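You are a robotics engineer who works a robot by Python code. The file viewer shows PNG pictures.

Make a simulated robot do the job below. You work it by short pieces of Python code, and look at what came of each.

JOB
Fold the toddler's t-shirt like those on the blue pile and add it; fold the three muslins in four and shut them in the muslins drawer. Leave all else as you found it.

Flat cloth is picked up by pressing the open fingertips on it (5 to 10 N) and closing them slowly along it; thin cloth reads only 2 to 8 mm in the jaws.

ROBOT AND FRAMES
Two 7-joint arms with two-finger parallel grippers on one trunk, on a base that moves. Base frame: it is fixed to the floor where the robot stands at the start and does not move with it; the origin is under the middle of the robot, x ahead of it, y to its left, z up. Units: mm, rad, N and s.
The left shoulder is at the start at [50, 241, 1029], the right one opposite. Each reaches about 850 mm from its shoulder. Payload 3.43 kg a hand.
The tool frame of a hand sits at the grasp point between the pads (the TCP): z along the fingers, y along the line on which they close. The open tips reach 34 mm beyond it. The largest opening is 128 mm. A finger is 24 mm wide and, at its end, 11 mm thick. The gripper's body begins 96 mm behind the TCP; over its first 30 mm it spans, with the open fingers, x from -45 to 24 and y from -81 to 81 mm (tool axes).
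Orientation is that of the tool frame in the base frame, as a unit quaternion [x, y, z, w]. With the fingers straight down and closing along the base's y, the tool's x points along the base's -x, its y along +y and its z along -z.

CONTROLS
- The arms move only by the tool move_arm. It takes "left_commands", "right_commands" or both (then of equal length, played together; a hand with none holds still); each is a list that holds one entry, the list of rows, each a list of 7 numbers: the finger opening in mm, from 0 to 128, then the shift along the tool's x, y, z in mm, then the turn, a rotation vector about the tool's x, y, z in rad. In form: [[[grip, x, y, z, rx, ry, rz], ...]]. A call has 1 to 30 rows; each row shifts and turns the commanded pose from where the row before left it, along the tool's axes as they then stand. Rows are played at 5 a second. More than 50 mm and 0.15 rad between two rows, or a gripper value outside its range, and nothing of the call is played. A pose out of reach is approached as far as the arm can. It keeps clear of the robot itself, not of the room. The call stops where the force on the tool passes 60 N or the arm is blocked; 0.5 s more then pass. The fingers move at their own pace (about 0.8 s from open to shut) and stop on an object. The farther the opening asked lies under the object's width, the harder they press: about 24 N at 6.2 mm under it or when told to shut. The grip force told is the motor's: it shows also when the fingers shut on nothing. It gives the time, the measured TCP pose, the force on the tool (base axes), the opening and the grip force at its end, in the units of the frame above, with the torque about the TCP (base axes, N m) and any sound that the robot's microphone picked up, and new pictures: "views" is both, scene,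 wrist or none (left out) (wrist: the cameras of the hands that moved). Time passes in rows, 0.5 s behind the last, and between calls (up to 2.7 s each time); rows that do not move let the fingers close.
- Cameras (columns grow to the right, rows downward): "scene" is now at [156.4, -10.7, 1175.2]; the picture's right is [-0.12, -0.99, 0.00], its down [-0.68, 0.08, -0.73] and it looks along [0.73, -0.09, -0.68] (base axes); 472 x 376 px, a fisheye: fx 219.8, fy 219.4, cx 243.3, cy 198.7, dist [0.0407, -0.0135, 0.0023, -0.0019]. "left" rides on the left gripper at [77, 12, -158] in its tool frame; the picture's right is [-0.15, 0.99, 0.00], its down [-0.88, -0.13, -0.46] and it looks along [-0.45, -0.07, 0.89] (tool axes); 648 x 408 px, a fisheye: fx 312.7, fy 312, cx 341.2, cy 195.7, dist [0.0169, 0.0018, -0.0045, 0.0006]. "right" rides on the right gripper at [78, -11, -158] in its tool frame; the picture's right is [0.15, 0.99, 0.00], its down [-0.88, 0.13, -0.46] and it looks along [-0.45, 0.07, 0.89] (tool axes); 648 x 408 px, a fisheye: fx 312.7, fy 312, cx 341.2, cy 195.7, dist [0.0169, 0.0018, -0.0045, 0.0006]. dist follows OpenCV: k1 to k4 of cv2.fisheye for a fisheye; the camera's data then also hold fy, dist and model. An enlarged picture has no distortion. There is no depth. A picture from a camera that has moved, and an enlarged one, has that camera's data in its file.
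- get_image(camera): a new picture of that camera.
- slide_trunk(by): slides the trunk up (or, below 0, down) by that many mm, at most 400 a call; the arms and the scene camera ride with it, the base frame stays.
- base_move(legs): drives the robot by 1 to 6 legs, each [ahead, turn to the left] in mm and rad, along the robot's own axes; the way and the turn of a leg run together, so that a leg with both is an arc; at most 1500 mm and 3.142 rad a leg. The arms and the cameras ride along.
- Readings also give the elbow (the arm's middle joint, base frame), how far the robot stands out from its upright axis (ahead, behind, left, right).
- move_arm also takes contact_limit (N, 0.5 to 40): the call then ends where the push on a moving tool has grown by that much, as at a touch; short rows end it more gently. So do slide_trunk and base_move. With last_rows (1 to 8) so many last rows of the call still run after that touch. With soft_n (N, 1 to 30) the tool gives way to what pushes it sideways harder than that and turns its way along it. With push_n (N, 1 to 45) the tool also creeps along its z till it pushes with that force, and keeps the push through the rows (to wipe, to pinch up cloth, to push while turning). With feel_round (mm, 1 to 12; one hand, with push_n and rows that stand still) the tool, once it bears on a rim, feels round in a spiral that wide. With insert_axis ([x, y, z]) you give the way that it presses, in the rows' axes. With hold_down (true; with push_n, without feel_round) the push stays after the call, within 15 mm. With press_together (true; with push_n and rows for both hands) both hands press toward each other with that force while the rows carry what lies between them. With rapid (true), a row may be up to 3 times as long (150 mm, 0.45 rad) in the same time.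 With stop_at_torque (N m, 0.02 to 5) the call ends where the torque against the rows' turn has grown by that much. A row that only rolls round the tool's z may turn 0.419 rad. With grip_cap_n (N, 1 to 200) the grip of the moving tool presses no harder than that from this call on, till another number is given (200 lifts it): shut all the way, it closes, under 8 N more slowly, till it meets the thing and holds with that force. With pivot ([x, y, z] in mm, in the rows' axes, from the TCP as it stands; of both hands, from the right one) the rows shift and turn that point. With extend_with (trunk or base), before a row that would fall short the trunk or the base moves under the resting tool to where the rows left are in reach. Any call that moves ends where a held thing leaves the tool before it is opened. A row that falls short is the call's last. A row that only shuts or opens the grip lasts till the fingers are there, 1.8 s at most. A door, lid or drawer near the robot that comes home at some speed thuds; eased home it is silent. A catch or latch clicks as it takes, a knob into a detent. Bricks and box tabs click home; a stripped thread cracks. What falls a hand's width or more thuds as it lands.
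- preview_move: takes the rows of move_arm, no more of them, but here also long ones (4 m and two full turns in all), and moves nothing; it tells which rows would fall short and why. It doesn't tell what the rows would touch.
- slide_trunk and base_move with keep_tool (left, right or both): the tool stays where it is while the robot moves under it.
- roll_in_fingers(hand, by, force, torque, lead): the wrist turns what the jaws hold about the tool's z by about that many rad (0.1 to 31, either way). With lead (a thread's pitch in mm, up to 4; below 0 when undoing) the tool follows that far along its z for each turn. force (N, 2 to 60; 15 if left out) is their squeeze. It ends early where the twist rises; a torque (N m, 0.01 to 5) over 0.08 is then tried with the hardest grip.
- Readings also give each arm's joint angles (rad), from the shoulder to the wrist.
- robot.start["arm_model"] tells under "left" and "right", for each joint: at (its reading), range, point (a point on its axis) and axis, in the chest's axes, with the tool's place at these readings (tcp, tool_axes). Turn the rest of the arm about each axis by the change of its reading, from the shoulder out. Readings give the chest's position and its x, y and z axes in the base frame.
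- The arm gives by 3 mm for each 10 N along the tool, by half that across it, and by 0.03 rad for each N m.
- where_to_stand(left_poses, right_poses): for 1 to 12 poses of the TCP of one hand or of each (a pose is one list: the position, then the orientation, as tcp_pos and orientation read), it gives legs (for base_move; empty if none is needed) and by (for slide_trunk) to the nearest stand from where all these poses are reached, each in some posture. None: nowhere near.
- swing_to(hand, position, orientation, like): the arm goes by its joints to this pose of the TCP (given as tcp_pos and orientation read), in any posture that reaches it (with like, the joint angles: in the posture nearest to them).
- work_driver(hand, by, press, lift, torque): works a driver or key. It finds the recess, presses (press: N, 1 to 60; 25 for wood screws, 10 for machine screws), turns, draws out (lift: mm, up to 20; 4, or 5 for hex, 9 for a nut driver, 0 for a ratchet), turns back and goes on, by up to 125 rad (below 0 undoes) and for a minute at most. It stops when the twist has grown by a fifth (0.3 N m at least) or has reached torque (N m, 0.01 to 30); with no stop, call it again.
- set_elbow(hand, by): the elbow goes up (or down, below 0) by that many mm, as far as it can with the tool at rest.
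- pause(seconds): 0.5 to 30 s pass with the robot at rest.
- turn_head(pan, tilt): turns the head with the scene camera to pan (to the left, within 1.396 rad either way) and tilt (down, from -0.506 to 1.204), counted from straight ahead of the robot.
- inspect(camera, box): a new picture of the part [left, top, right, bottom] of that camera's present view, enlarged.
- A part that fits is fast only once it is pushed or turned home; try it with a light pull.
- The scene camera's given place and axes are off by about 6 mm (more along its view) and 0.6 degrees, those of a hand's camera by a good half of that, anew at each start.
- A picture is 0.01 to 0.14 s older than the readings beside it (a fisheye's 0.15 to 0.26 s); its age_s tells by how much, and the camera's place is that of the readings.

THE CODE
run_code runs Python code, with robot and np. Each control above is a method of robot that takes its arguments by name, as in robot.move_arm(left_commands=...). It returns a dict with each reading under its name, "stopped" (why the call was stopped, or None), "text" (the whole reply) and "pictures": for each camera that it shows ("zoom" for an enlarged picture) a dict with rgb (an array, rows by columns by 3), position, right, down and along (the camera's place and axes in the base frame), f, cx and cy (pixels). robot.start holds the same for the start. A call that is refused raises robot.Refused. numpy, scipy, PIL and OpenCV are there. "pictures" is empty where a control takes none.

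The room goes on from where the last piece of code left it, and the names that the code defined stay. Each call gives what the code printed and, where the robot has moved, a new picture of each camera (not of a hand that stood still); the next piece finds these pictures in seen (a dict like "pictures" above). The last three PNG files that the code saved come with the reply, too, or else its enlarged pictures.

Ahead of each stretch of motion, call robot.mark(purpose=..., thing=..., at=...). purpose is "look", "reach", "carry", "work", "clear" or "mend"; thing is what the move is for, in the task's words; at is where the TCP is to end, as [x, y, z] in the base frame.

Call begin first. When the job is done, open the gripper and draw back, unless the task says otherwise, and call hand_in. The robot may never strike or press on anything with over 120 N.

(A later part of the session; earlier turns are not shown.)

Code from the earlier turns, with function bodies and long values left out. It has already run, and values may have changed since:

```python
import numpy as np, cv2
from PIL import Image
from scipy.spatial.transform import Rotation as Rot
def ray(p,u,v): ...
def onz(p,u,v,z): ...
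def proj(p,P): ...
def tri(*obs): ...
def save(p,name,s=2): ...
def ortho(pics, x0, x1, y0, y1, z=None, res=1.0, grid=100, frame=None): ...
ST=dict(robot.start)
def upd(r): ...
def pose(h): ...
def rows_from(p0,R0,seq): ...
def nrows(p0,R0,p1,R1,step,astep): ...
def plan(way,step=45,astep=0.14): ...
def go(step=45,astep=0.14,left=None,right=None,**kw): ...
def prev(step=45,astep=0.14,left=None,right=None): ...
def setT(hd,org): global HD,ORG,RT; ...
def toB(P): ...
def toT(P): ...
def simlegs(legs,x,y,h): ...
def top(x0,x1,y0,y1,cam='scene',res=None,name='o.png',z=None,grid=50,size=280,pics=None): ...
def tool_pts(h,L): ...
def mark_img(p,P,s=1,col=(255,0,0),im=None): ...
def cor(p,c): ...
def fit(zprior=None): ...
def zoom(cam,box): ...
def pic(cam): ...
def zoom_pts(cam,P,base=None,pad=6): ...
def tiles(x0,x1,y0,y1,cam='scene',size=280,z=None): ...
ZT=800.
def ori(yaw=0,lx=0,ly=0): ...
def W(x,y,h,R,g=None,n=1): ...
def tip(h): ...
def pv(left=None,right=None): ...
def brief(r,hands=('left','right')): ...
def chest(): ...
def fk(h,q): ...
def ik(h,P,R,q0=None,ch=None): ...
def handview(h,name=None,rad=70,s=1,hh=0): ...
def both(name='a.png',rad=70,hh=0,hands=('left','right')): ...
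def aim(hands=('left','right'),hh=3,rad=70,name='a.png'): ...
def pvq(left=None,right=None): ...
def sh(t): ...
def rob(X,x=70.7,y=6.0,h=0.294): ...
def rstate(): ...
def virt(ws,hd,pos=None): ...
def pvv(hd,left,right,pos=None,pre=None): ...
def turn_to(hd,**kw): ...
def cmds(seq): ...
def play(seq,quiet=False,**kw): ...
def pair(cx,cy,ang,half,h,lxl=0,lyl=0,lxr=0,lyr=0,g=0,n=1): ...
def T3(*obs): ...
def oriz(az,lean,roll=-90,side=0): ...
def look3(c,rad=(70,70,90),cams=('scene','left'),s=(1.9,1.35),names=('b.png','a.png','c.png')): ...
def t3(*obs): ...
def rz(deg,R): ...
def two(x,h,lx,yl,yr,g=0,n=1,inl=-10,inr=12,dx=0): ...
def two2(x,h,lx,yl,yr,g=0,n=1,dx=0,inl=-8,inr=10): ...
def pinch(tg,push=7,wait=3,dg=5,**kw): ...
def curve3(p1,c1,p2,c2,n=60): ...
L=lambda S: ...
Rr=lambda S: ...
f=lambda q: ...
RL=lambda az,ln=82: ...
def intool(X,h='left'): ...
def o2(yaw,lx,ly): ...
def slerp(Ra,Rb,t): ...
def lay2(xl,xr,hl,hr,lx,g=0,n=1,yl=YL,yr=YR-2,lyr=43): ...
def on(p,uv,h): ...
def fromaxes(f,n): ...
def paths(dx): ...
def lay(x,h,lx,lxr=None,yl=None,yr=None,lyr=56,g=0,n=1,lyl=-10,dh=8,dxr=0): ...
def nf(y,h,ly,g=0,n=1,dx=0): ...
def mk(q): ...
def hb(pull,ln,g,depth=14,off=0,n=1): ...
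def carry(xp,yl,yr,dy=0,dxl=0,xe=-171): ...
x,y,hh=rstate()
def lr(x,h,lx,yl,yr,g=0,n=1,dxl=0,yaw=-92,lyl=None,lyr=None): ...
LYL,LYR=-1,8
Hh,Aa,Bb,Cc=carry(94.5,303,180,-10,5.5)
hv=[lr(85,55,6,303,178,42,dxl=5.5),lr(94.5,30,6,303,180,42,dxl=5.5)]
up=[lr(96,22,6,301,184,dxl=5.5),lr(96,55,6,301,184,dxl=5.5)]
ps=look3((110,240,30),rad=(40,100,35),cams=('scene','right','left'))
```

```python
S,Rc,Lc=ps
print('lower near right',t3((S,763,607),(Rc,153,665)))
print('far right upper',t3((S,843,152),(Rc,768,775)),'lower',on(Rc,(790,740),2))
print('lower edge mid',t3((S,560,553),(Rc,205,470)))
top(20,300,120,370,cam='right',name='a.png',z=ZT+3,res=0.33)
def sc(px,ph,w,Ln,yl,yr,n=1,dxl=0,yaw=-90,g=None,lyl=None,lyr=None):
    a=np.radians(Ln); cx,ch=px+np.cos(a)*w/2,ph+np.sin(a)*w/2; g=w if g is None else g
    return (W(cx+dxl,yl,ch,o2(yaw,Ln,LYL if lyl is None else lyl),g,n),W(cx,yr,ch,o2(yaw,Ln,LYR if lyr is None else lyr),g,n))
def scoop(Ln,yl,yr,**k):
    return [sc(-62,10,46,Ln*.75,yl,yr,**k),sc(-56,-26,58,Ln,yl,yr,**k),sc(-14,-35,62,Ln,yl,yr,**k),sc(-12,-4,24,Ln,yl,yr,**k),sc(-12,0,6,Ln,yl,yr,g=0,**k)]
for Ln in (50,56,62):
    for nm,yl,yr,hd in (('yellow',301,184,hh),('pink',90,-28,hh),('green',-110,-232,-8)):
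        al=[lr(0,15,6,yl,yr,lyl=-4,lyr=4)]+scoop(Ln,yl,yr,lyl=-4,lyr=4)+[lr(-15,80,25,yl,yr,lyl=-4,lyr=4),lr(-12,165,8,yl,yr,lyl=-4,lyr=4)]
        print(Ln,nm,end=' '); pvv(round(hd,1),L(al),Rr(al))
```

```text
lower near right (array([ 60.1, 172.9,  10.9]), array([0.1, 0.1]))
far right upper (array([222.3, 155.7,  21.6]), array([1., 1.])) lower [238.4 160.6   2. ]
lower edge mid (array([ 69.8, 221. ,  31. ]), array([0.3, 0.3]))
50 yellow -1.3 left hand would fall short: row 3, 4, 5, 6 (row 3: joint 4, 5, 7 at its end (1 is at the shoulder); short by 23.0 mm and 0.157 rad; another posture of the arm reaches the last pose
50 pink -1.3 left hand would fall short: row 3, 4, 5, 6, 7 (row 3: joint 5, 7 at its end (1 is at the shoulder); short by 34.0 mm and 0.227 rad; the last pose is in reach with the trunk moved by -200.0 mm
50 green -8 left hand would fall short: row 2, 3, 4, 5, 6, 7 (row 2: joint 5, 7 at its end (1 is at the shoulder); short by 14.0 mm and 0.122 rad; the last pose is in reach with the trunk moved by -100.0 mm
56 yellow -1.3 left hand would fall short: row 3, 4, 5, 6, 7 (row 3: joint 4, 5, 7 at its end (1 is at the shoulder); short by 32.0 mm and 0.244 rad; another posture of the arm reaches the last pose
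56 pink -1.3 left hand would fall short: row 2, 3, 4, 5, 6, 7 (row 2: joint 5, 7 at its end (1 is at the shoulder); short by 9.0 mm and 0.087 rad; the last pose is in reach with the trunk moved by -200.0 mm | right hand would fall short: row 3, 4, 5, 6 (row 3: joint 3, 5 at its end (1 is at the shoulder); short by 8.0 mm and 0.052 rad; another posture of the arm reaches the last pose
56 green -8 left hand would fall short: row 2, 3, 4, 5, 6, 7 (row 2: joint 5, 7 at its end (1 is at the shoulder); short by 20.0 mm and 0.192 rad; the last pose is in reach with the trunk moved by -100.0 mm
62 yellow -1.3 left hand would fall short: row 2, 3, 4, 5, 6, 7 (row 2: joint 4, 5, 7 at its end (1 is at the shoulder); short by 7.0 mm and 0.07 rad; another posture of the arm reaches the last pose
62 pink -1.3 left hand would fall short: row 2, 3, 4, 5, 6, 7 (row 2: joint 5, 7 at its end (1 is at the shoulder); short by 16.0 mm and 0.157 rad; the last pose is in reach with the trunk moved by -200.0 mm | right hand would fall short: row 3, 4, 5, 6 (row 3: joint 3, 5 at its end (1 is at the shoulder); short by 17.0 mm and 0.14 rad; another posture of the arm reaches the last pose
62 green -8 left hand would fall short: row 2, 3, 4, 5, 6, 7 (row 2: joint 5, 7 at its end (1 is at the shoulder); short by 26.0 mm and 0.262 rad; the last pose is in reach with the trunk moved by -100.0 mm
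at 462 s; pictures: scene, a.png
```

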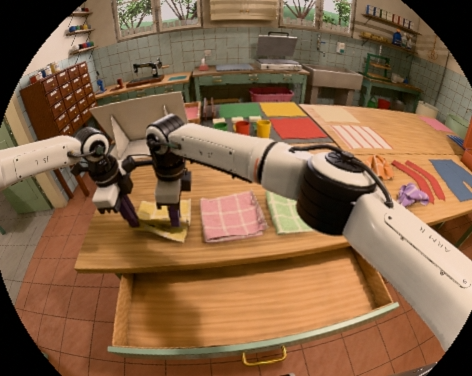

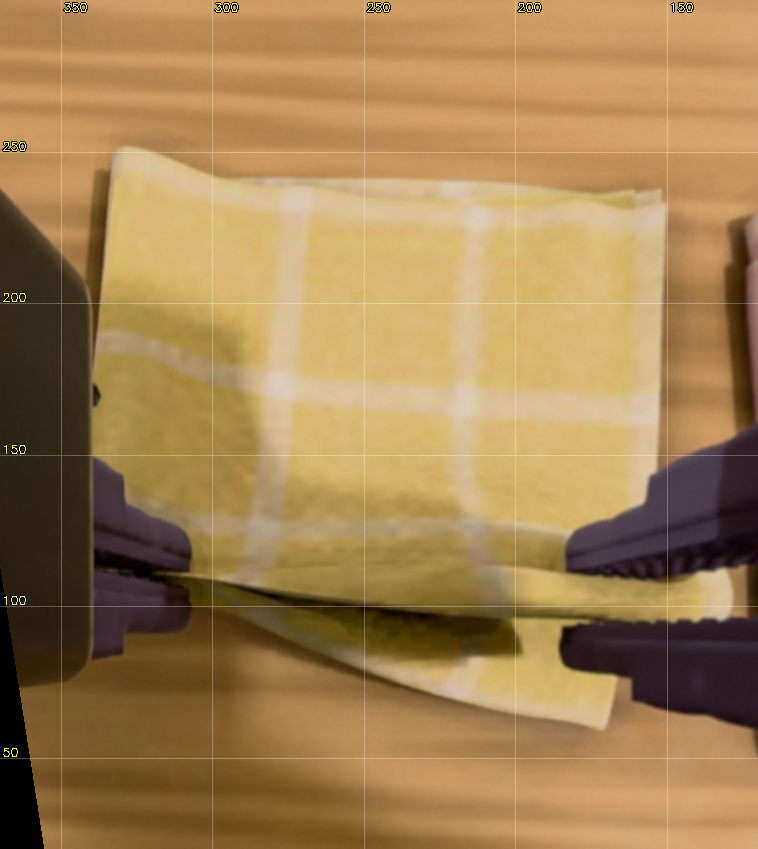

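```python
for Ln,lyi in ((50,15),(50,25),(56,20),(56,30),(62,30)):
    for nm,yl,yr,hd in (('yellow',301,184,hh),('pink',90,-28,hh),('green',-110,-232,-8)):
        al=[lr(0,15,6,yl,yr,lyl=-4,lyr=4)]+scoop(Ln,yl,yr,lyl=-lyi,lyr=lyi*.7)+[lr(-15,80,25,yl,yr,lyl=-10,lyr=8),lr(-12,165,8,yl,yr,lyl=-4,lyr=4)]
        print(Ln,lyi,nm,sh(pvq(left=virt(L(al),hd),right=virt(Rr(al),hd)))[:260])
```

```text
50 15 yellow every row is in reach
50 15 pink left hand would fall short: row 3, 4, 5, 6, 7 (row 3: joint 5, 7 at its end (1 is at the shoulder); short by 30.0 mm and 0.192 rad; the last pose is in reach with the trunk moved by -200.0 mm | right hand would fall short: row 3, 4, 5, 6 (row 3: joint 5 at its
50 15 green left hand would fall short: row 2, 3, 4, 5, 6, 7 (row 2: joint 5, 7 at its end (1 is at the shoulder); short by 11.0 mm and 0.105 rad; the last pose is in reach with the trunk moved by -100.0 mm
50 25 yellow every row is in reach
50 25 pink left hand would fall short: row 3, 4, 5, 6, 7 (row 3: joint 5, 7 at its end (1 is at the shoulder); short by 25.0 mm and 0.175 rad; the last pose is in reach with the trunk moved by -200.0 mm | right hand would fall short: row 3, 4, 5, 6 (row 3: joint 5 at its
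50 25 green left hand would fall short: row 2, 3, 4, 5, 6, 7 (row 2: joint 5, 7 at its end (1 is at the shoulder); short by 8.0 mm and 0.07 rad; the last pose is in reach with the trunk moved by -100.0 mm
56 20 yellow every row is in reach
56 20 pink left hand would fall short: row 2, 3, 4, 5, 6, 7 (row 2: joint 5, 7 at its end (1 is at the shoulder); short by 4.0 mm and 0.035 rad; the last pose is in reach with the trunk moved by -200.0 mm | right hand would fall short: row 3, 4, 5, 6, 7 (row 3: joint 5 a
56 20 green left hand would fall short: row 2, 3, 4, 5, 6, 7 (row 2: joint 5, 7 at its end (1 is at the shoulder); short by 16.0 mm and 0.175 rad; the last pose is in reach with the trunk moved by -100.0 mm
56 30 yellow every row is in reach
56 30 pink left hand would fall short: row 3, 4, 5, 6, 7 (row 3: joint 5 at its end (1 is at the shoulder); short by 30.0 mm and 0.227 rad; the last pose is in reach with the trunk moved by -200.0 mm | right hand would fall short: row 3, 4, 5, 6, 7 (row 3: joint 5 at its
56 30 green left hand would fall short: row 2, 3, 4, 5, 6, 7 (row 2: joint 5, 7 at its end (1 is at the shoulder); short by 12.0 mm and 0.14 rad; the last pose is in reach with the trunk moved by -100.0 mm
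62 30 yellow left hand would fall short: row 3, 4, 5, 6, 7 (row 3: joint 5 at its end (1 is at the shoulder); short by 33.0 mm and 0.279 rad; another posture of the arm reaches the last pose | right hand would fall short: row 3, 4, 5, 6 (row 3: the arm would meet the robot
62 30 pink left hand would fall short: row 2, 3, 4, 5, 6, 7 (row 2: joint 5 at its end (1 is at the shoulder); short by 8.0 mm and 0.105 rad; the last pose is in reach with the trunk moved by -200.0 mm | right hand would fall short: row 2, 3, 4, 5, 6, 7 (row 2: joint 5 a
62 30 green left hand would fall short: row 2, 3, 4, 5, 6, 7 (row 2: joint 5, 7 at its end (1 is at the shoulder); short by 18.0 mm and 0.227 rad; the last pose is in reach with the trunk moved by -100.0 mm
at 462 s; pictures: scene
```

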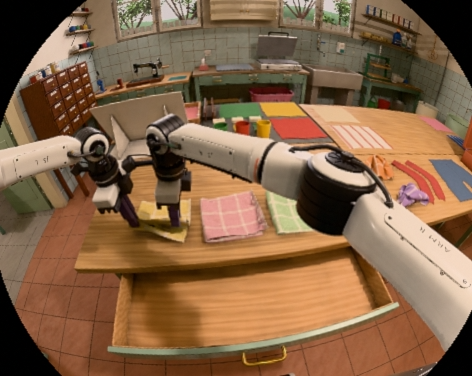

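```python
def up_(ws,dz): return [(w[0]+[0,0,dz],)+tuple(w[1:]) for w in ws]
def place(yl,yr,xe=-171,li=4,ri=4):
    k=dict(lyl=-li,lyr=ri)
    Aa=[lr(-14,60,42,yl,yr,lyl=-12,lyr=10),lr(-6,130,32,yl,yr,lyl=-8,lyr=7),lr(-16,158,28,yl,yr,lyl=-6,lyr=5),lr(-12,55,20,yl,yr,**k)]
    Bb=[lr(xx,h,lx,yl,yr,**k) for xx,h,lx in ((-50,30,15),(-95,-3,10),(-140,-53,4),(xe+8,-90,1),(xe,-103,0))]
    Cc=[lr(xe,-103,0,yl,yr,20,2,**k),lr(xe-12,-85,-7,yl,yr,18,2,**k),lr(xe-8,-25,-7,yl,yr,24,**k)]
    return Aa,Bb,Cc
for dz in (100,150,200):
  for Ln,lyi in ((52,15),):
    for nm,yl,yr,hd,xp in (('yellow',301,184,hh,90),('pink',90,-28,hh,95),('green',-110,-232,-9,95)):
        Aa,Bb,Cc=place(yl,yr)
        al=[lr(xp,30,20,yl,yr,lyl=-6,lyr=6),lr(xp,5,20,yl,yr,lyl=-6,lyr=6),lr(0,5,20,yl,yr,lyl=-6,lyr=6)]+scoop(Ln,yl,yr,lyl=-lyi,lyr=lyi*.7)+Aa+Bb+Cc
        print(dz,Ln,lyi,nm,sh(pvq(left=up_(virt(L(al),hd),dz),right=up_(virt(Rr(al),hd),dz)))[:330])
```

```text
100 52 15 yellow left hand would fall short: row 4, 5, 8, 9 (row 4: joint 4 at its end (1 is at the shoulder); short by 9.0 mm and 0.052 rad; another posture of the arm reaches the last pose
100 52 15 pink left hand would fall short: row 4, 5, 6, 7, 8, 9, 10, 17, 18, 19 (row 4: joint 3, 7 at its end (1 is at the shoulder); short by 52.0 mm and 0.349 rad; another posture of the arm reaches the last pose | right hand would fall short: row 5 (row 5: joint 4 at its end (1 is at the shoulder); short by 24.0 mm and 0.157 rad; another po
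100 52 15 green left hand would fall short: row 5, 6, 7, 8, 9, 10, 11, 12, 13, 14, 15, 16, 17, 18, 19, 20, 21, 22 (row 5: joint 5, 7 at its end (1 is at the shoulder); short by 34.0 mm and 0.244 rad; the last pose is in reach 
150 52 15 yellow left hand would fall short: row 4, 5, 6, 7, 8, 9 (row 4: joint 4 at its end (1 is at the shoulder); short by 8.0 mm and 0.052 rad; another posture of the arm reaches the last pose
150 52 15 pink left hand would fall short: row 4, 5, 6, 7, 8, 9, 10 (row 4: joint 3, 7 at its end (1 is at the shoulder); short by 35.0 mm and 0.244 rad; another posture of the arm reaches the last pose | right hand would fall short: row 5 (row 5: joint 4 at its end (1 is at the shoulder); short by 27.0 mm and 0.175 rad; another posture of the
150 52 15 green left hand would fall short: row 4, 5, 6, 7, 8, 9, 10, 11, 12, 13, 14, 15, 16, 17, 18, 19, 20, 21, 22 (row 4: joint 6, 7 at its end (1 is at the shoulder); short by 11.0 mm and 0.052 rad; the last pose is in rea
200 52 15 yellow left hand would fall short: row 5, 6, 7, 8, 9 (row 5: joint 4 at its end (1 is at the shoulder); short by 33.0 mm and 0.244 rad; another posture of the arm reaches the last pose
200 52 15 pink left hand would fall short: row 4, 5, 6, 7, 8, 9 (row 4: joint 1, 3, 7 at its end (1 is at the shoulder); short by 17.0 mm and 0.105 rad; another posture of the arm reaches the last pose | right hand would fall short: row 5 (row 5: joint 4 at its end (1 is at the shoulder); short by 22.0 mm and 0.14 rad; another posture of the a
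200 52 15 green left hand would fall short: row 4, 5, 6, 7, 8, 9, 10, 15, 16, 17, 18, 19, 20, 21, 22 (row 4: the arm would meet the robot's body; short by 51.0 mm and 0.332 rad; the last pose is in reach with the trunk moved b
at 462 s; pictures: scene
```

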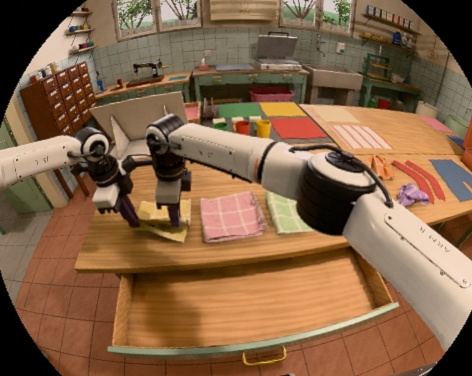

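```python
def roll(ws,deg): return [(w[0],w[1]*Rot.from_euler('z',deg,degrees=True))+tuple(w[2:]) for w in ws]
for Ln,lyi in ((38,10),(44,10),(44,20),(50,20)):
    for nm,yl,yr,hd,xp in (('pink',90,-28,hh,95),('green',-110,-232,-9,95)):
        Aa,Bb,Cc=place(yl,yr)
        al=[lr(xp,30,20,yl,yr,lyl=-6,lyr=6),lr(0,5,20,yl,yr,lyl=-6,lyr=6)]+scoop(Ln,yl,yr,lyl=-lyi,lyr=lyi*.7)+Aa[:1]
        print(Ln,lyi,nm,sh(pvq(left=virt(L(al),hd),right=virt(Rr(al),hd)))[:330])
        pre=[W(60,330,90,ori(-180,10,-5))]
        t=sh(pvq(left=pre+virt(roll(L(al),180),hd))); print('      rolled left:',t[:200])
```

```text
38 10 pink left hand would fall short: row 4 (row 4: joint 5, 7 at its end (1 is at the shoulder); short by 5.0 mm and 0.035 rad; another posture of the arm reaches the last pose
      rolled left: left hand would fall short: row 2, 3, 4, 5, 6, 7, 8, 9 (row 2: the arm would meet the other arm; short by 161.0 mm and 1.047 rad; another posture of the arm reaches the last pose
38 10 green left hand would fall short: row 4, 5, 6, 7, 8 (row 4: joint 5, 7 at its end (1 is at the shoulder); short by 28.0 mm and 0.157 rad; another posture of the arm reaches the last pose
      rolled left: left hand would fall short: row 2, 3, 4, 5, 6, 7, 8, 9 (row 2: the arm would meet the other arm; short by 263.0 mm and 1.047 rad; another posture of the arm reaches the last pose
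44 10 pink left hand would fall short: row 4, 5, 6, 7, 8 (row 4: joint 5, 7 at its end (1 is at the shoulder); short by 20.0 mm and 0.105 rad; another posture of the arm reaches the last pose
      rolled left: left hand would fall short: row 2, 3, 4, 5, 6, 7, 8, 9 (row 2: the arm would meet the other arm; short by 161.0 mm and 1.047 rad; another posture of the arm reaches the last pose
44 10 green left hand would fall short: row 3, 4, 5, 6, 7, 8 (row 3: joint 5, 7 at its end (1 is at the shoulder); short by 9.0 mm and 0.052 rad; another posture of the arm reaches the last pose
      rolled left: left hand would fall short: row 2, 3, 4, 5, 6, 7, 8, 9 (row 2: the arm would meet the other arm; short by 263.0 mm and 1.047 rad; another posture of the arm reaches the last pose
44 20 pink left hand would fall short: row 4, 5, 6, 7, 8 (row 4: joint 5, 7 at its end (1 is at the shoulder); short by 15.0 mm and 0.087 rad; another posture of the arm reaches the last pose | right hand would fall short: row 4, 5, 6, 7 (row 4: joint 5 at its end (1 is at the shoulder); short by 10.0 mm and 0.07 rad; another posture of th
      rolled left: left hand would fall short: row 2, 3, 4, 5, 6, 7, 8, 9 (row 2: the arm would meet the other arm; short by 161.0 mm and 1.047 rad; another posture of the arm reaches the last pose
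44 20 green left hand would fall short: row 3, 4, 5, 6, 7, 8 (row 3: joint 5, 7 at its end (1 is at the shoulder); short by 5.0 mm and 0.035 rad; another posture of the arm reaches the last pose
      rolled left: left hand would fall short: row 2, 3, 4, 5, 6, 7, 8, 9 (row 2: the arm would meet the other arm; short by 263.0 mm and 1.047 rad; another posture of the arm reaches the last pose
50 20 pink left hand would fall short: row 4, 5, 6, 7, 8 (row 4: joint 5, 7 at its end (1 is at the shoulder); short by 28.0 mm and 0.192 rad; another posture of the arm reaches the last pose | right hand would fall short: row 4, 5, 6, 7, 8 (row 4: joint 5 at its end (1 is at the shoulder); short by 23.0 mm and 0.157 rad; another posture o
      rolled left: left hand would fall short: row 2, 3, 4, 5, 6, 7, 8, 9 (row 2: the arm would meet the other arm; short by 161.0 mm and 1.047 rad; another posture of the arm reaches the last pose
50 20 green left hand would fall short: row 3, 4, 5, 6, 7, 8 (row 3: joint 5, 7 at its end (1 is at the shoulder); short by 16.0 mm and 0.105 rad; another posture of the arm reaches the last pose
      rolled left: left hand would fall short: row 2, 3, 4, 5, 6, 7, 8, 9 (row 2: the arm would meet the other arm; short by 263.0 mm and 1.047 rad; another posture of the arm reaches the last pose
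at 462 s; pictures: scene
```

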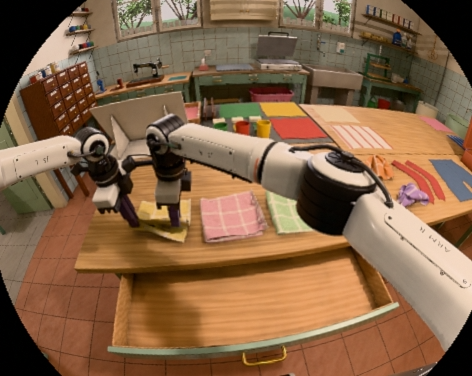

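```python
k=dict(lyl=-3,lyr=10)
dn=[lr(82,16,2,301,184,dxl=10,**k),lr(82,17,-3,301,184,36,2,dxl=10,**k)]
pr=[lr(85,7,-3,301,184,36,1,dxl=8,**k),lr(85,7,-3,301,184,36,2,dxl=8,**k),lr(-15,7,-3,301,184,36,8,dxl=3,**k)]
hop=[lr(-22,30,10,301,184,44,dxl=2,lyl=-6,lyr=10)]
SC=scoop(52,301,184,lyl=-16,lyr=12)
al=dn+pr+hop+SC
t=sh(pvq(left=L(al),right=Rr(al))); print(t)
if 'every' in t:
    robot.mark(purpose='mend',thing='yellow muslin',at=list(map(float,pr[-1][0][0])))
    r=go(left=L(dn),right=Rr(dn),step=25)
    both(rad=70)
    top(20,300,120,370,cam='right',name='b.png',z=ZT+5,res=0.33)
```

```text
right hand would fall short: row 4, 5, 6 (row 4: the arm would meet the robot's body; short by 11.0 mm and 0.035 rad; another posture of the arm reaches the last pose
at 462 s; pictures: scene
```

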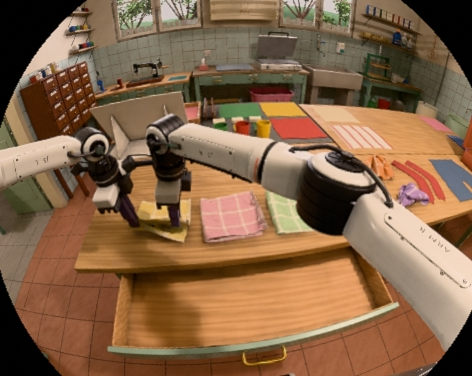

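```python
def showW(ws):
    for w in ws:
        t=toT(w[0]+w[1].apply([0,0,34])); t[2]-=ZT
        f=RT.inv().apply(w[1].apply([0,0,1])); c=RT.inv().apply(w[1].apply([0,1,0]))
        print(np.round(t,0),'f',np.round(f,2),'c',np.round(c,2),w[2:])
for nm in ['dn','pr','hop']:
    v=globals()[nm]; print(nm)
    try:
        showW([p[0] for p in v]); showW([p[1] for p in v])
    except Exception as e:
        print(v,e)
print(tip('left'),tip('right'),rstate(),ST['left_grip_width'],ST['right_grip_width'])
print({k:v for k,v in ST.items() if 'joint' in k})
p=robot.get_image(camera='scene')['pictures']['scene']
Image.fromarray(p['rgb']).resize((1180,940),Image.LANCZOS).save('a.png')
top(-280,300,-480,420,name='b.png');
```

```text
dn
[ 92. 301.  16.] f [ 0.03 -0.05 -1.  ] c [ 1.   -0.03  0.04] (0, 1)
[ 92. 301.  17.] f [-0.05 -0.05 -1.  ] c [ 1.   -0.04 -0.05] (36, 2)
[ 82. 184.  16.] f [ 0.03  0.17 -0.98] c [ 1.   -0.04  0.03] (0, 1)
[ 82. 184.  17.] f [-0.05  0.17 -0.98] c [ 1.   -0.03 -0.06] (36, 2)
pr
[ 93. 301.   7.] f [-0.05 -0.05 -1.  ] c [ 1.   -0.04 -0.05] (36, 1)
[ 93. 301.   7.] f [-0.05 -0.05 -1.  ] c [ 1.   -0.04 -0.05] (36, 2)
[-12. 301.   7.] f [-0.05 -0.05 -1.  ] c [ 1.   -0.04 -0.05] (36, 8)
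[ 85. 184.   7.] f [-0.05  0.17 -0.98] c [ 1.   -0.03 -0.06] (36, 1)
[ 85. 184.   7.] f [-0.05  0.17 -0.98] c [ 1.   -0.03 -0.06] (36, 2)
[-15. 184.   7.] f [-0.05  0.17 -0.98] c [ 1.   -0.03 -0.06] (36, 8)
hop
[-20. 301.  30.] f [ 0.17 -0.1  -0.98] c [ 0.98 -0.03  0.18] (44, 1)
[-22. 184.  30.] f [ 0.17  0.17 -0.97] c [ 0.98 -0.05  0.17] (44, 1)
[102.29097966 302.4080904   55.27691134] [ 96.53795135 184.19165572  54.51570832] (np.float64(-465.7121478806563), np.float64(72.43280132743), np.float64(-1.3178029288008946)) 2.5 11.6
{'left_joint angles': [1.864, 0.634, -2.128, 1.421, -1.325, 1.155, 2.25], 'right_joint angles': [1.468, -0.258, -1.463, 0.686, -1.73, 1.403, -0.616], "left joints allow a turn about the tool's z of": [5.236, -0.873], "right joints allow a turn about the tool's z of": [3.665, -2.269]}
at 462 s; pictures: a.png, b.png
```

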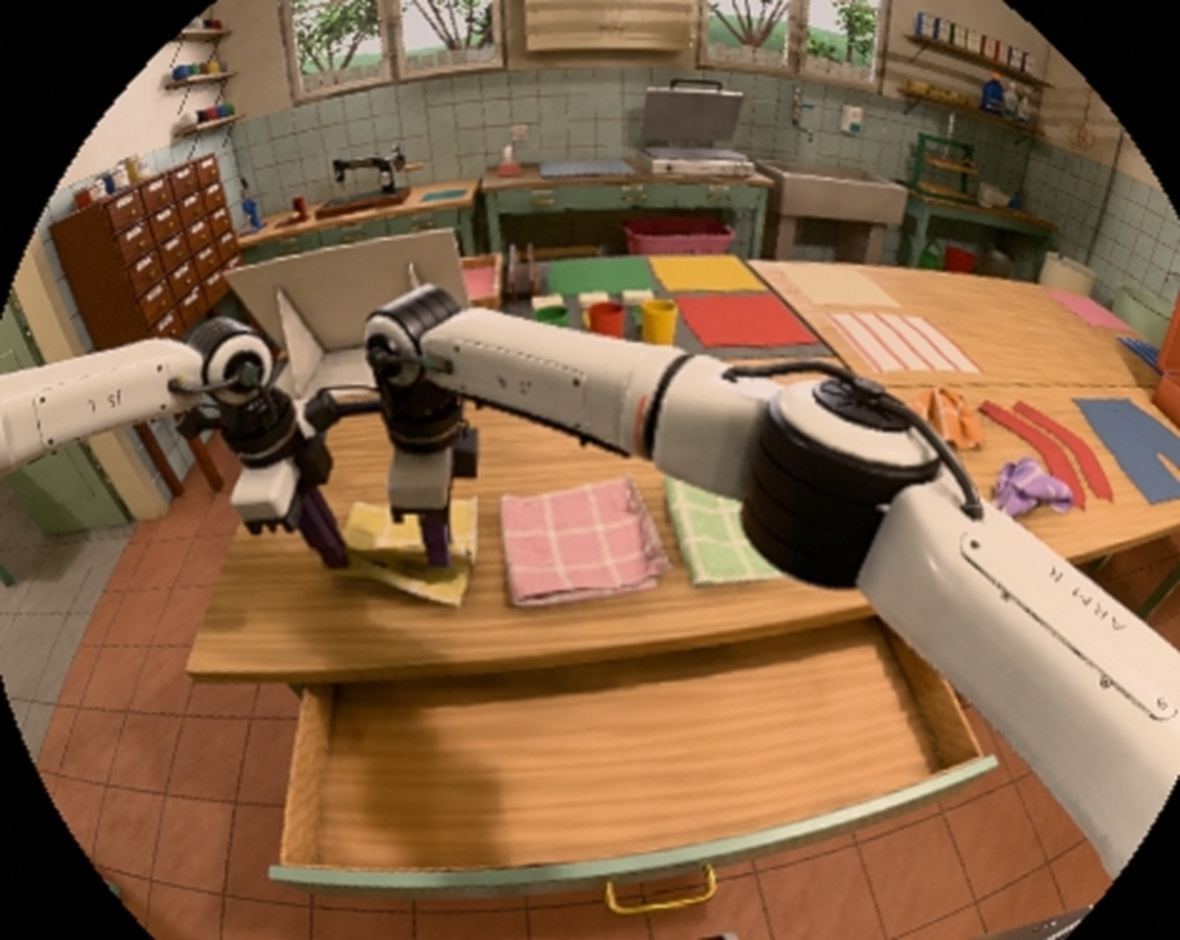

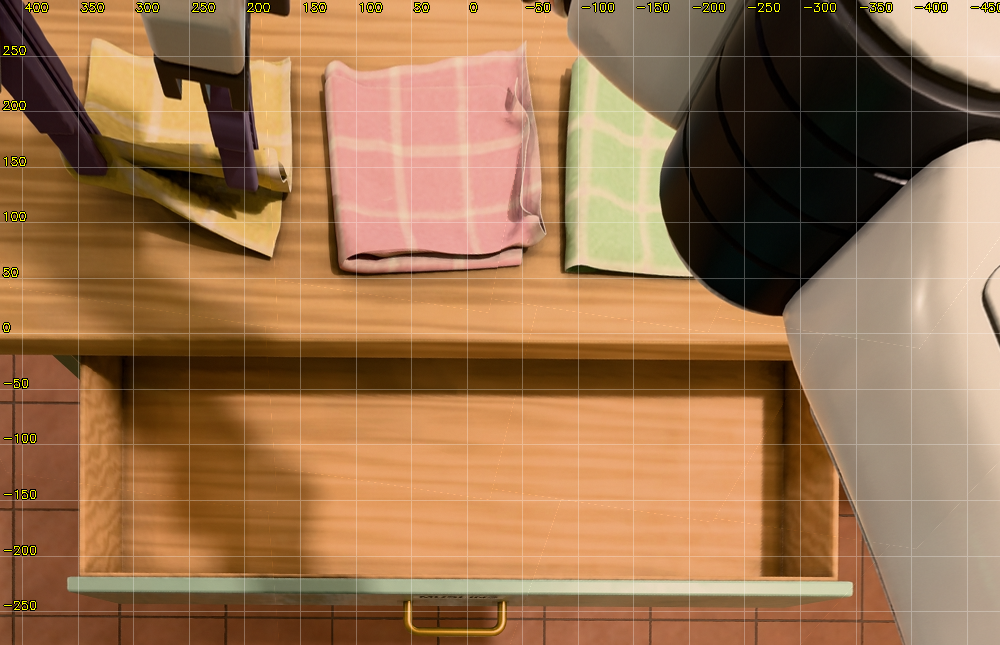

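```python
yl,yr=301,184
for lyr in (12,14,16):
    k=dict(lyl=-3,lyr=lyr)
    dn=[lr(82,16,2,yl,yr,0,1,dxl=10,**k),lr(82,17,-2,yl,yr,36,2,dxl=10,**k)]
    pr=[lr(85,7,-2,yl,yr,36,1,dxl=8,**k),lr(85,7,-2,yl,yr,36,2,dxl=8,**k),lr(-15,7,-2,yl,yr,36,8,dxl=3,**k)]
    hop=[lr(-22,30,10,yl,yr,44,1,dxl=2,lyl=-6,lyr=lyr)]
    SC=scoop(52,301,184,lyl=-16,lyr=12)
    S=dn+pr+hop+SC
    print(lyr,sh(pvq(left=L(S),right=Rr(S))))
```

```text
12 right hand would fall short: row 4, 5, 6 (row 4: the arm would meet the robot's body; short by 4.0 mm and 0.0 rad; another posture of the arm reaches the last pose
14 every row is in reach
16 every row is in reach
at 462 s; pictures: scene
```

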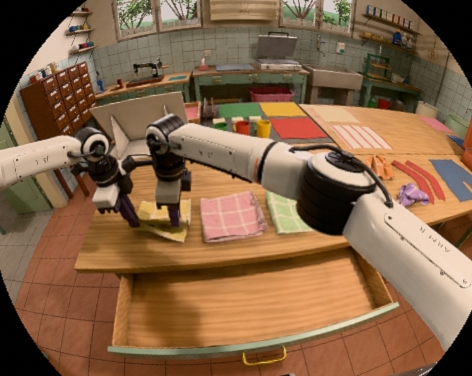

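```python
k=dict(lyl=-3,lyr=15)
dn=[lr(82,16,2,yl,yr,0,1,dxl=10,**k),lr(82,17,-2,yl,yr,36,2,dxl=10,**k)]
robot.mark(purpose='mend',thing='yellow muslin',at=[float(v) for v in dn[-1][1][0]])
r=go(left=L(dn),right=Rr(dn),step=25)
print(tip('left'),tip('right'))
both(rad=110,hh=3,name='a.png');
top(-60,300,100,400,name='b.png');
```

```text
t=463.4 stopped=None
  left tip=[ 92.4 300.7  17.4] F=[-0.2  0.  -0.1] w=35.5 gf=0.0 q=[ 1.74  0.58 -2.1   1.25 -1.22  1.22  2.13]
  right tip=[ 82.5 184.4  17.5] F=[-0.6  0.2 -0.5] w=35.4 gf=0.0 q=[ 1.38 -0.24 -1.41  0.6  -1.64  1.37 -0.77]
[ 92.39948503 300.74795953  17.37426563] [ 82.458276   184.3749795   17.47723875]
at 463 s; pictures: scene, right, left, a.png, b.png
```

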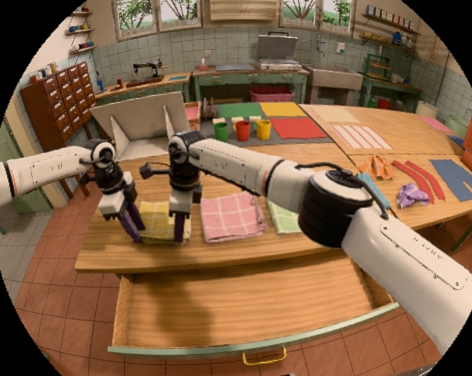

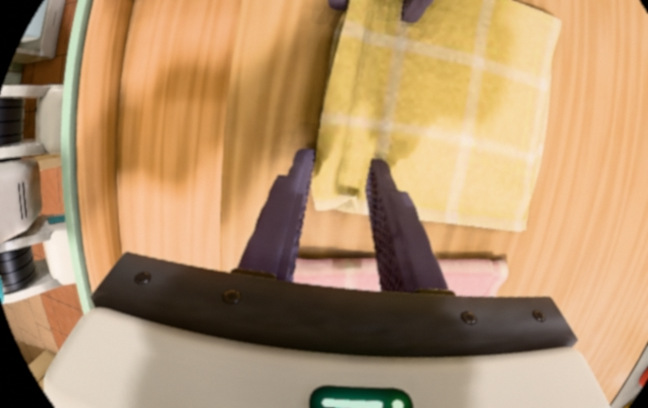

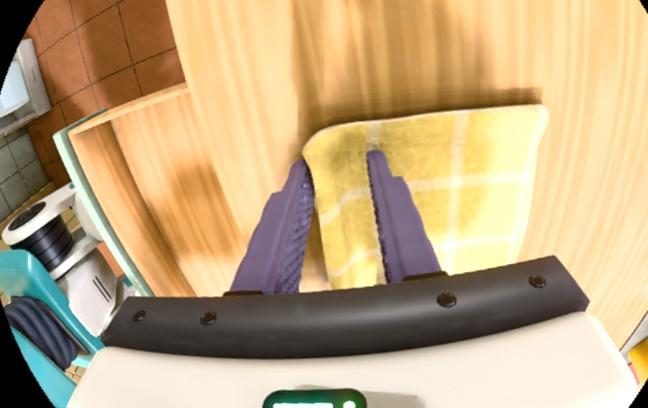

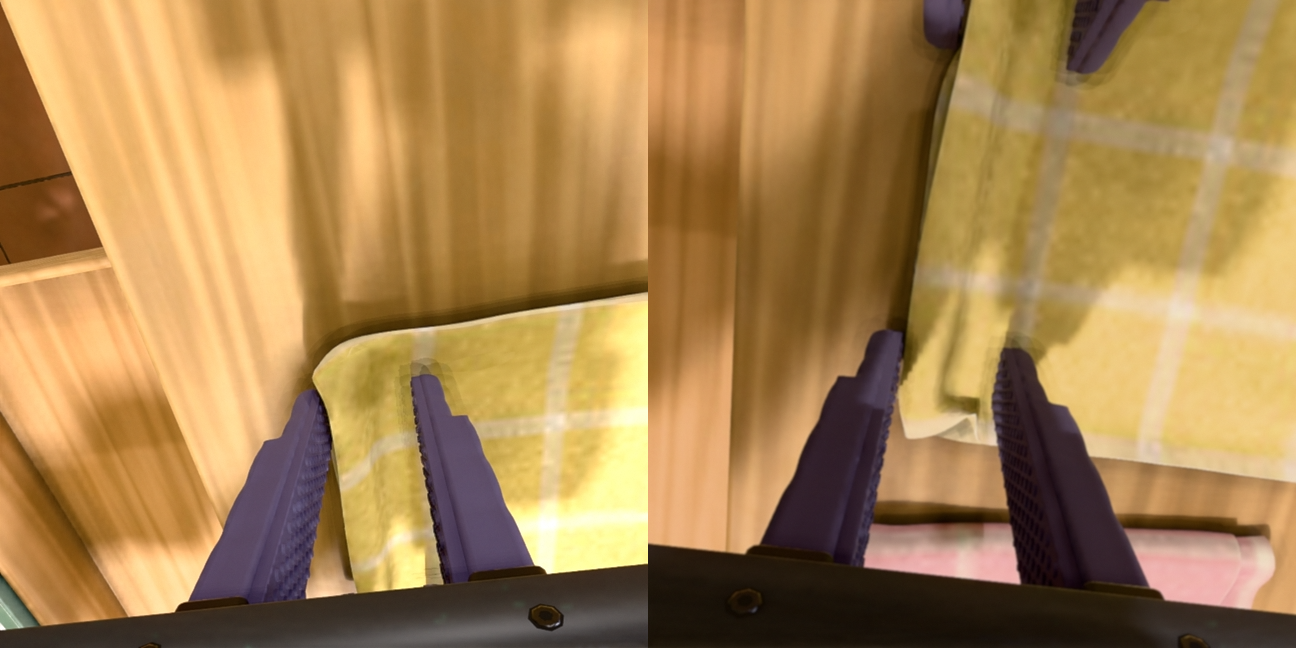

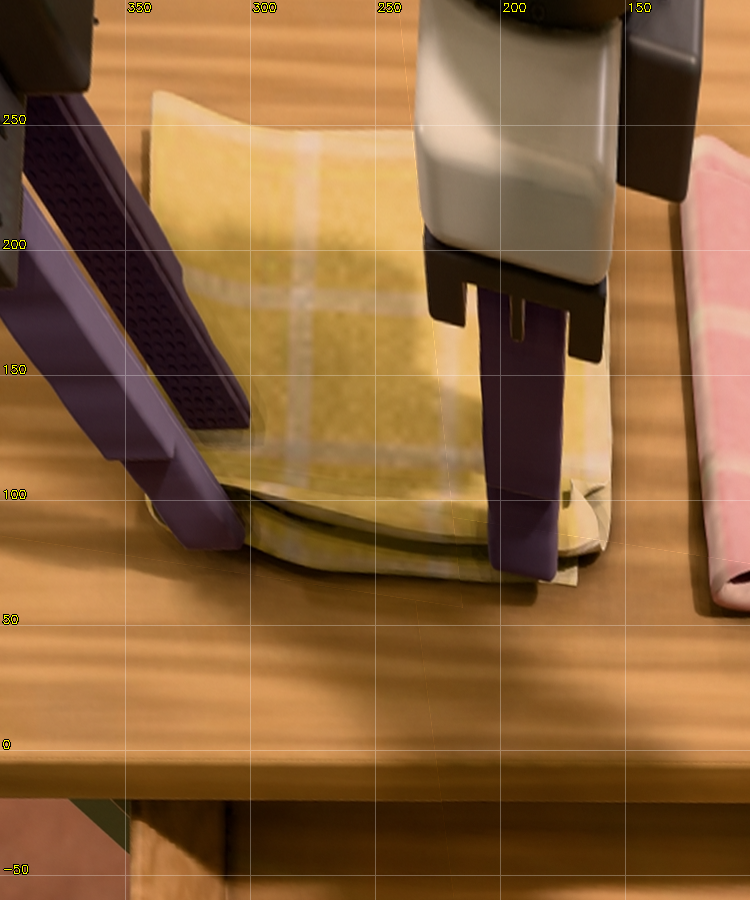

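```python
pr=[lr(85,8,-2,yl,yr,46,1,dxl=8,**k),lr(85,8,-2,yl,yr,46,3,dxl=8,**k),lr(-17,8,-2,yl,yr,46,9,dxl=2,**k)]
print(sh(pvq(left=L(pr),right=Rr(pr))))
robot.mark(purpose='carry',thing='yellow muslin',at=[float(v) for v in pr[-1][1][0]])
r=go(left=L(pr),right=Rr(pr),step=25,push_n=4)
print(r['text'][:300])
print(tip('left'),tip('right'))
both(rad=110,hh=3,name='a.png');
top(-120,240,100,400,name='b.png');
```

```text
every row is in reach
t=466.4 stopped=None
  left tip=[-15.  301.5   3.7] F=[ 1.3 -0.3  4.6] w=45.5 gf=0.0 q=[ 1.84  0.81 -2.18  1.79 -1.41  1.11  2.43]
  right tip=[-16.9 184.3   6.8] F=[ 0.5 -0.2  3.1] w=45.5 gf=0.1 q=[ 1.31  0.01 -1.48  1.29 -1.73  1.34 -0.32]
time: 466.4
left_tcp_pos: [807.5, 381.6, 837.6]
left_orientation: [0.815, 0.578, -0.028, 0.005]
left_wrist_force: [1.1, -0.7, 4.6]
left_moment: [-0.01, -0.19, -0.03]
left_grip_width: 45.5
left_grasp_force: 0.0
left_joint angles: [1.84, 0.813, -2.18, 1.792, -1.412, 1.108, 2.433]
left_elbow: [703.1, 6
[-15.02467749 301.47087195   3.65506056] [-16.87166565 184.26505723   6.77708661]
at 467 s; pictures: scene, right, left, a.png, b.png
```

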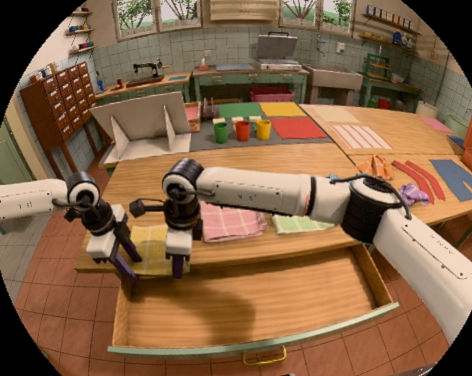

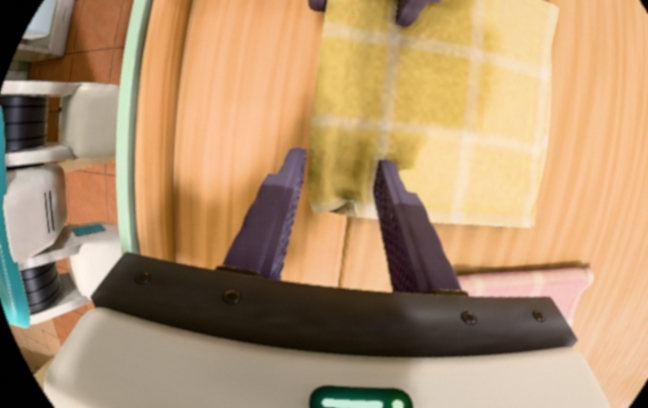

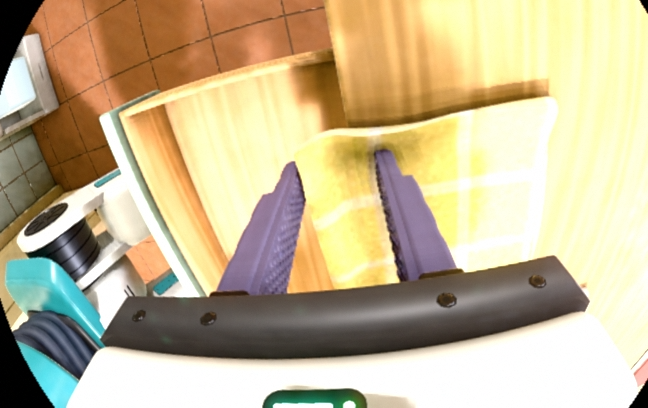

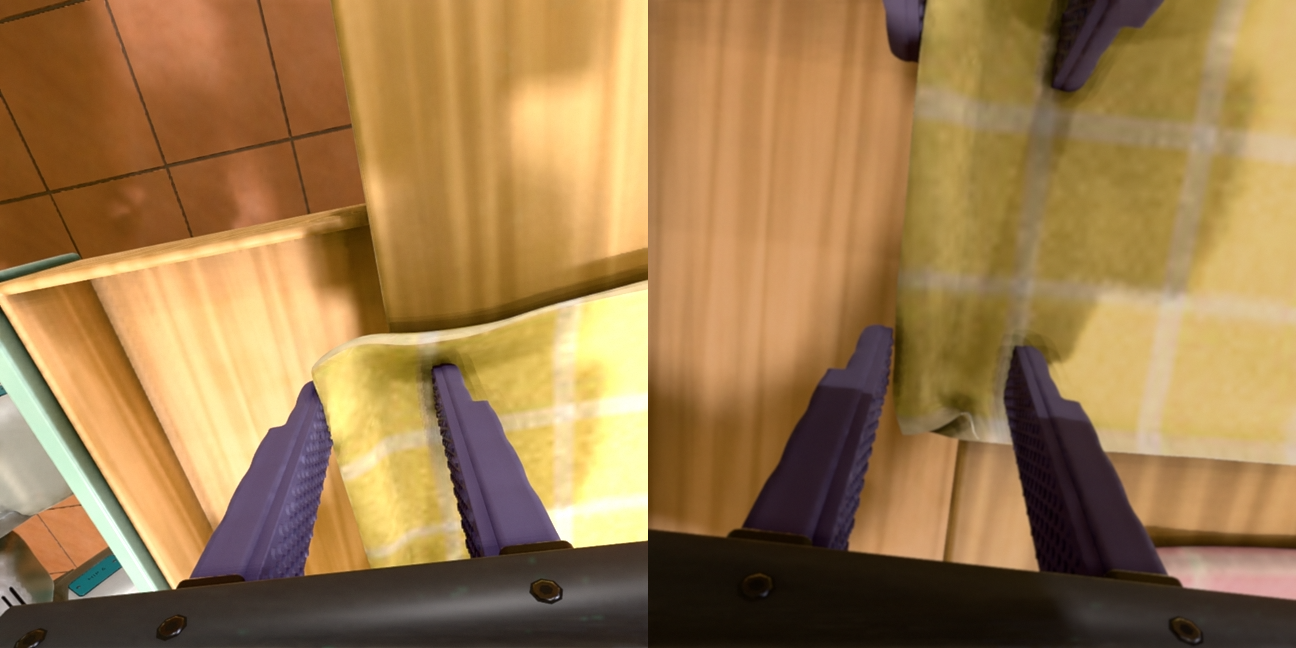

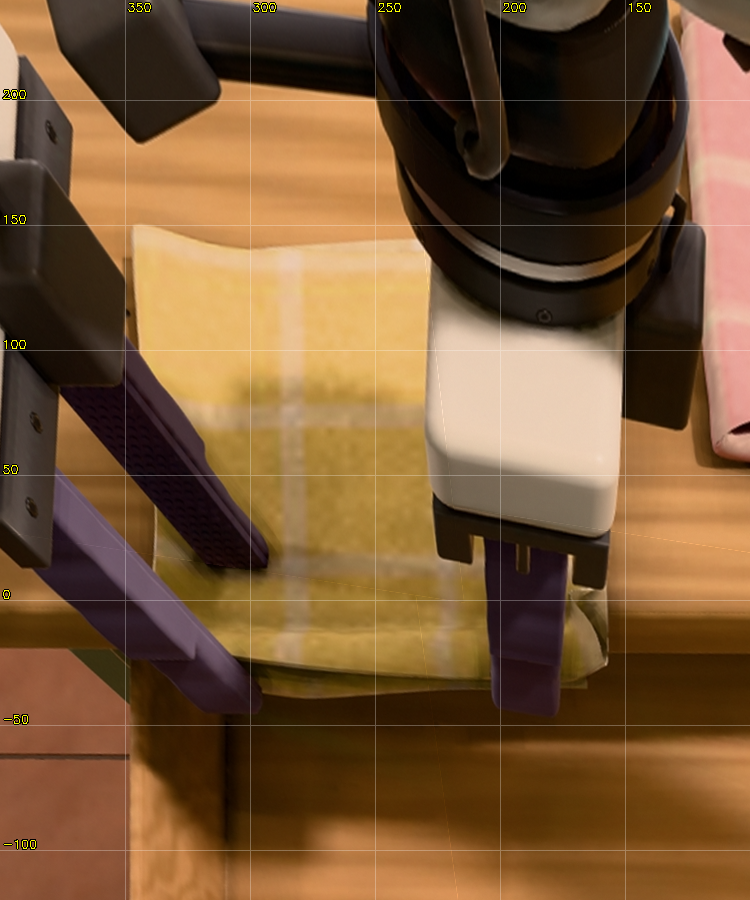

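```python
hop=[lr(-24,26,10,yl,yr,48,1,dxl=0,lyl=-6,lyr=14)]
SC=scoop(52,301,186,lyl=-16,lyr=12)
S=hop+SC
print(sh(pvq(left=L(S),right=Rr(S))))
S=hop+SC[:3]
robot.mark(purpose='reach',thing='yellow muslin',at=[float(v) for v in SC[-1][1][0]])
r=go(left=L(S),right=Rr(S),step=25)
print(tip('left'),tip('right'))
both(rad=90,hh=3,name='a.png');
look3((-20,245,0),rad=(70,120,60),cams=('scene',),names=('b.png',));
```

```text
every row is in reach
t=472.4 stopped=None
  left tip=[  3.  302.9  -9.1] F=[-0.4  0.6 -0.7] w=64.6 gf=0.0 q=[-0.32  0.76 -0.12  2.26 -2.71  0.8   2.08]
  right tip=[  4.6 185.7  -8.9] F=[-0.4 -0.2 -0.6] w=64.7 gf=0.1 q=[ 1.38 -0.1  -2.06  1.75 -2.8   1.4   0.55]
[  3.00730976 302.87289662  -9.07993241] [  4.63797845 185.67073071  -8.92491608]
at 472 s; pictures: scene, right, left, a.png, b.png
```

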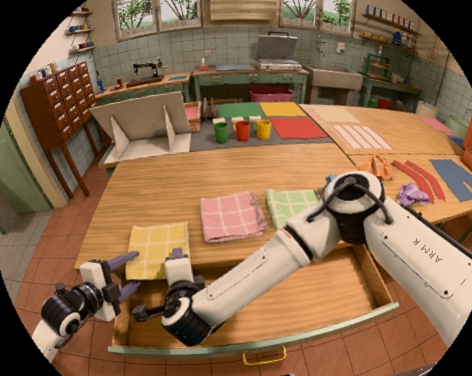

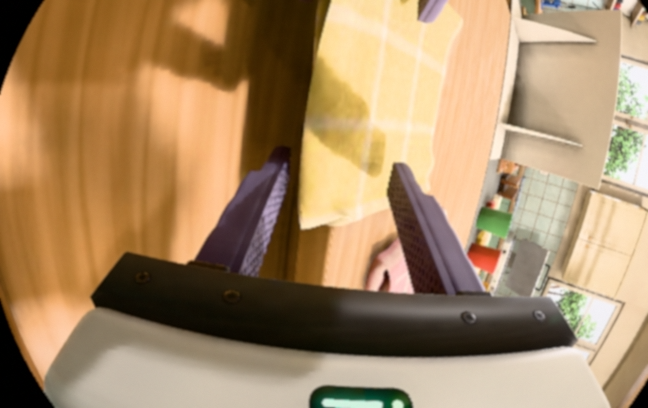

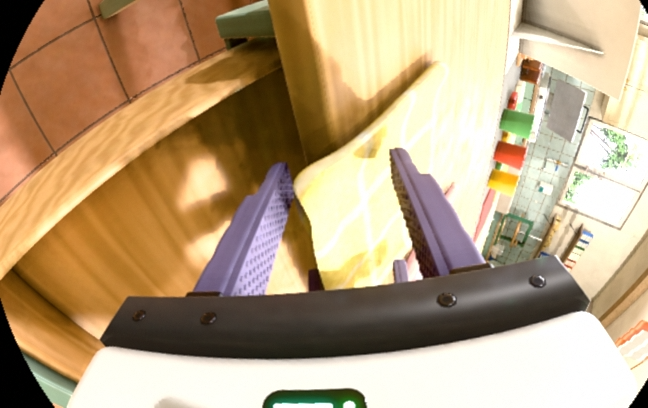

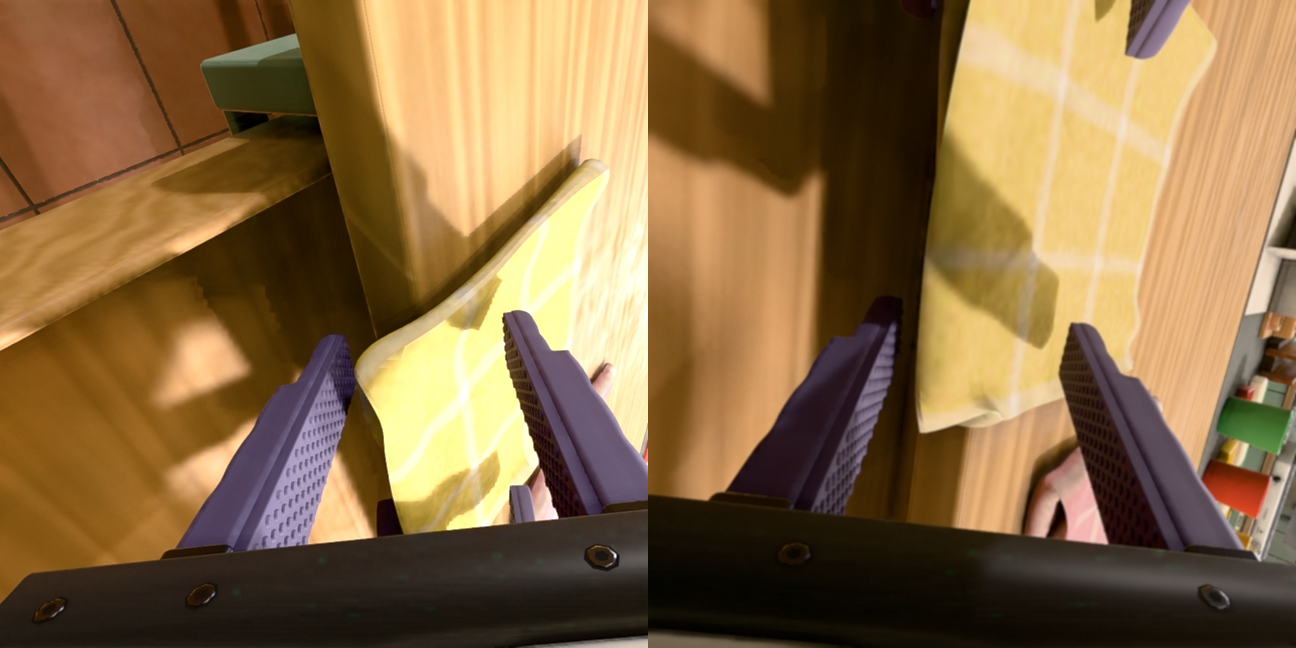

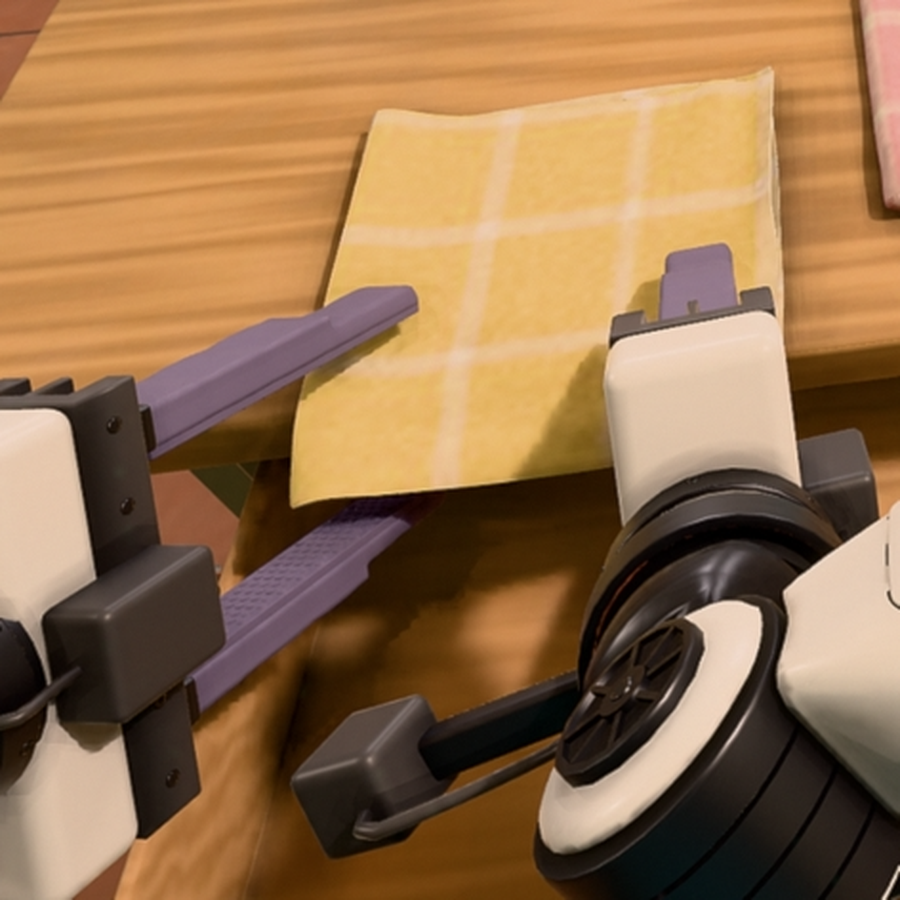

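```python
kk=dict(lyl=-16,lyr=12)
S=[sc(-12,-4,24,52,301,186,n=4,**kk),sc(-12,0,6,52,301,186,g=0,n=2,**kk),sc(-12,0,6,52,301,186,g=0,n=2,**kk)]
robot.mark(purpose='reach',thing='yellow muslin',at=[float(v) for v in S[-1][1][0]])
r=go(left=L(S),right=Rr(S),step=25)
both(rad=90,hh=3,name='a.png');
look3((-20,245,0),rad=(70,120,60),cams=('scene',),names=('b.png',));
Aa,Bb,Cc=place(301,186,-171)
S=Aa+Bb+Cc
print(sh(pvq(left=L(S),right=Rr(S))))
```

```text
t=474.2 stopped=None
  left tip=[-10.2 299.5   5.5] F=[ 0.1 -0.2  2.1] w=4.2 gf=5.4 q=[-0.38  0.75 -0.08  2.33 -2.74  0.82  2.09]
  right tip=[-10.5 187.2   4. ] F=[ 0.9 -1.2  4. ] w=5.8 gf=4.6 q=[ 1.39 -0.1  -2.05  1.82 -2.8   1.46  0.57]
every row is in reach
at 474 s; pictures: scene, right, left, a.png, b.png
```

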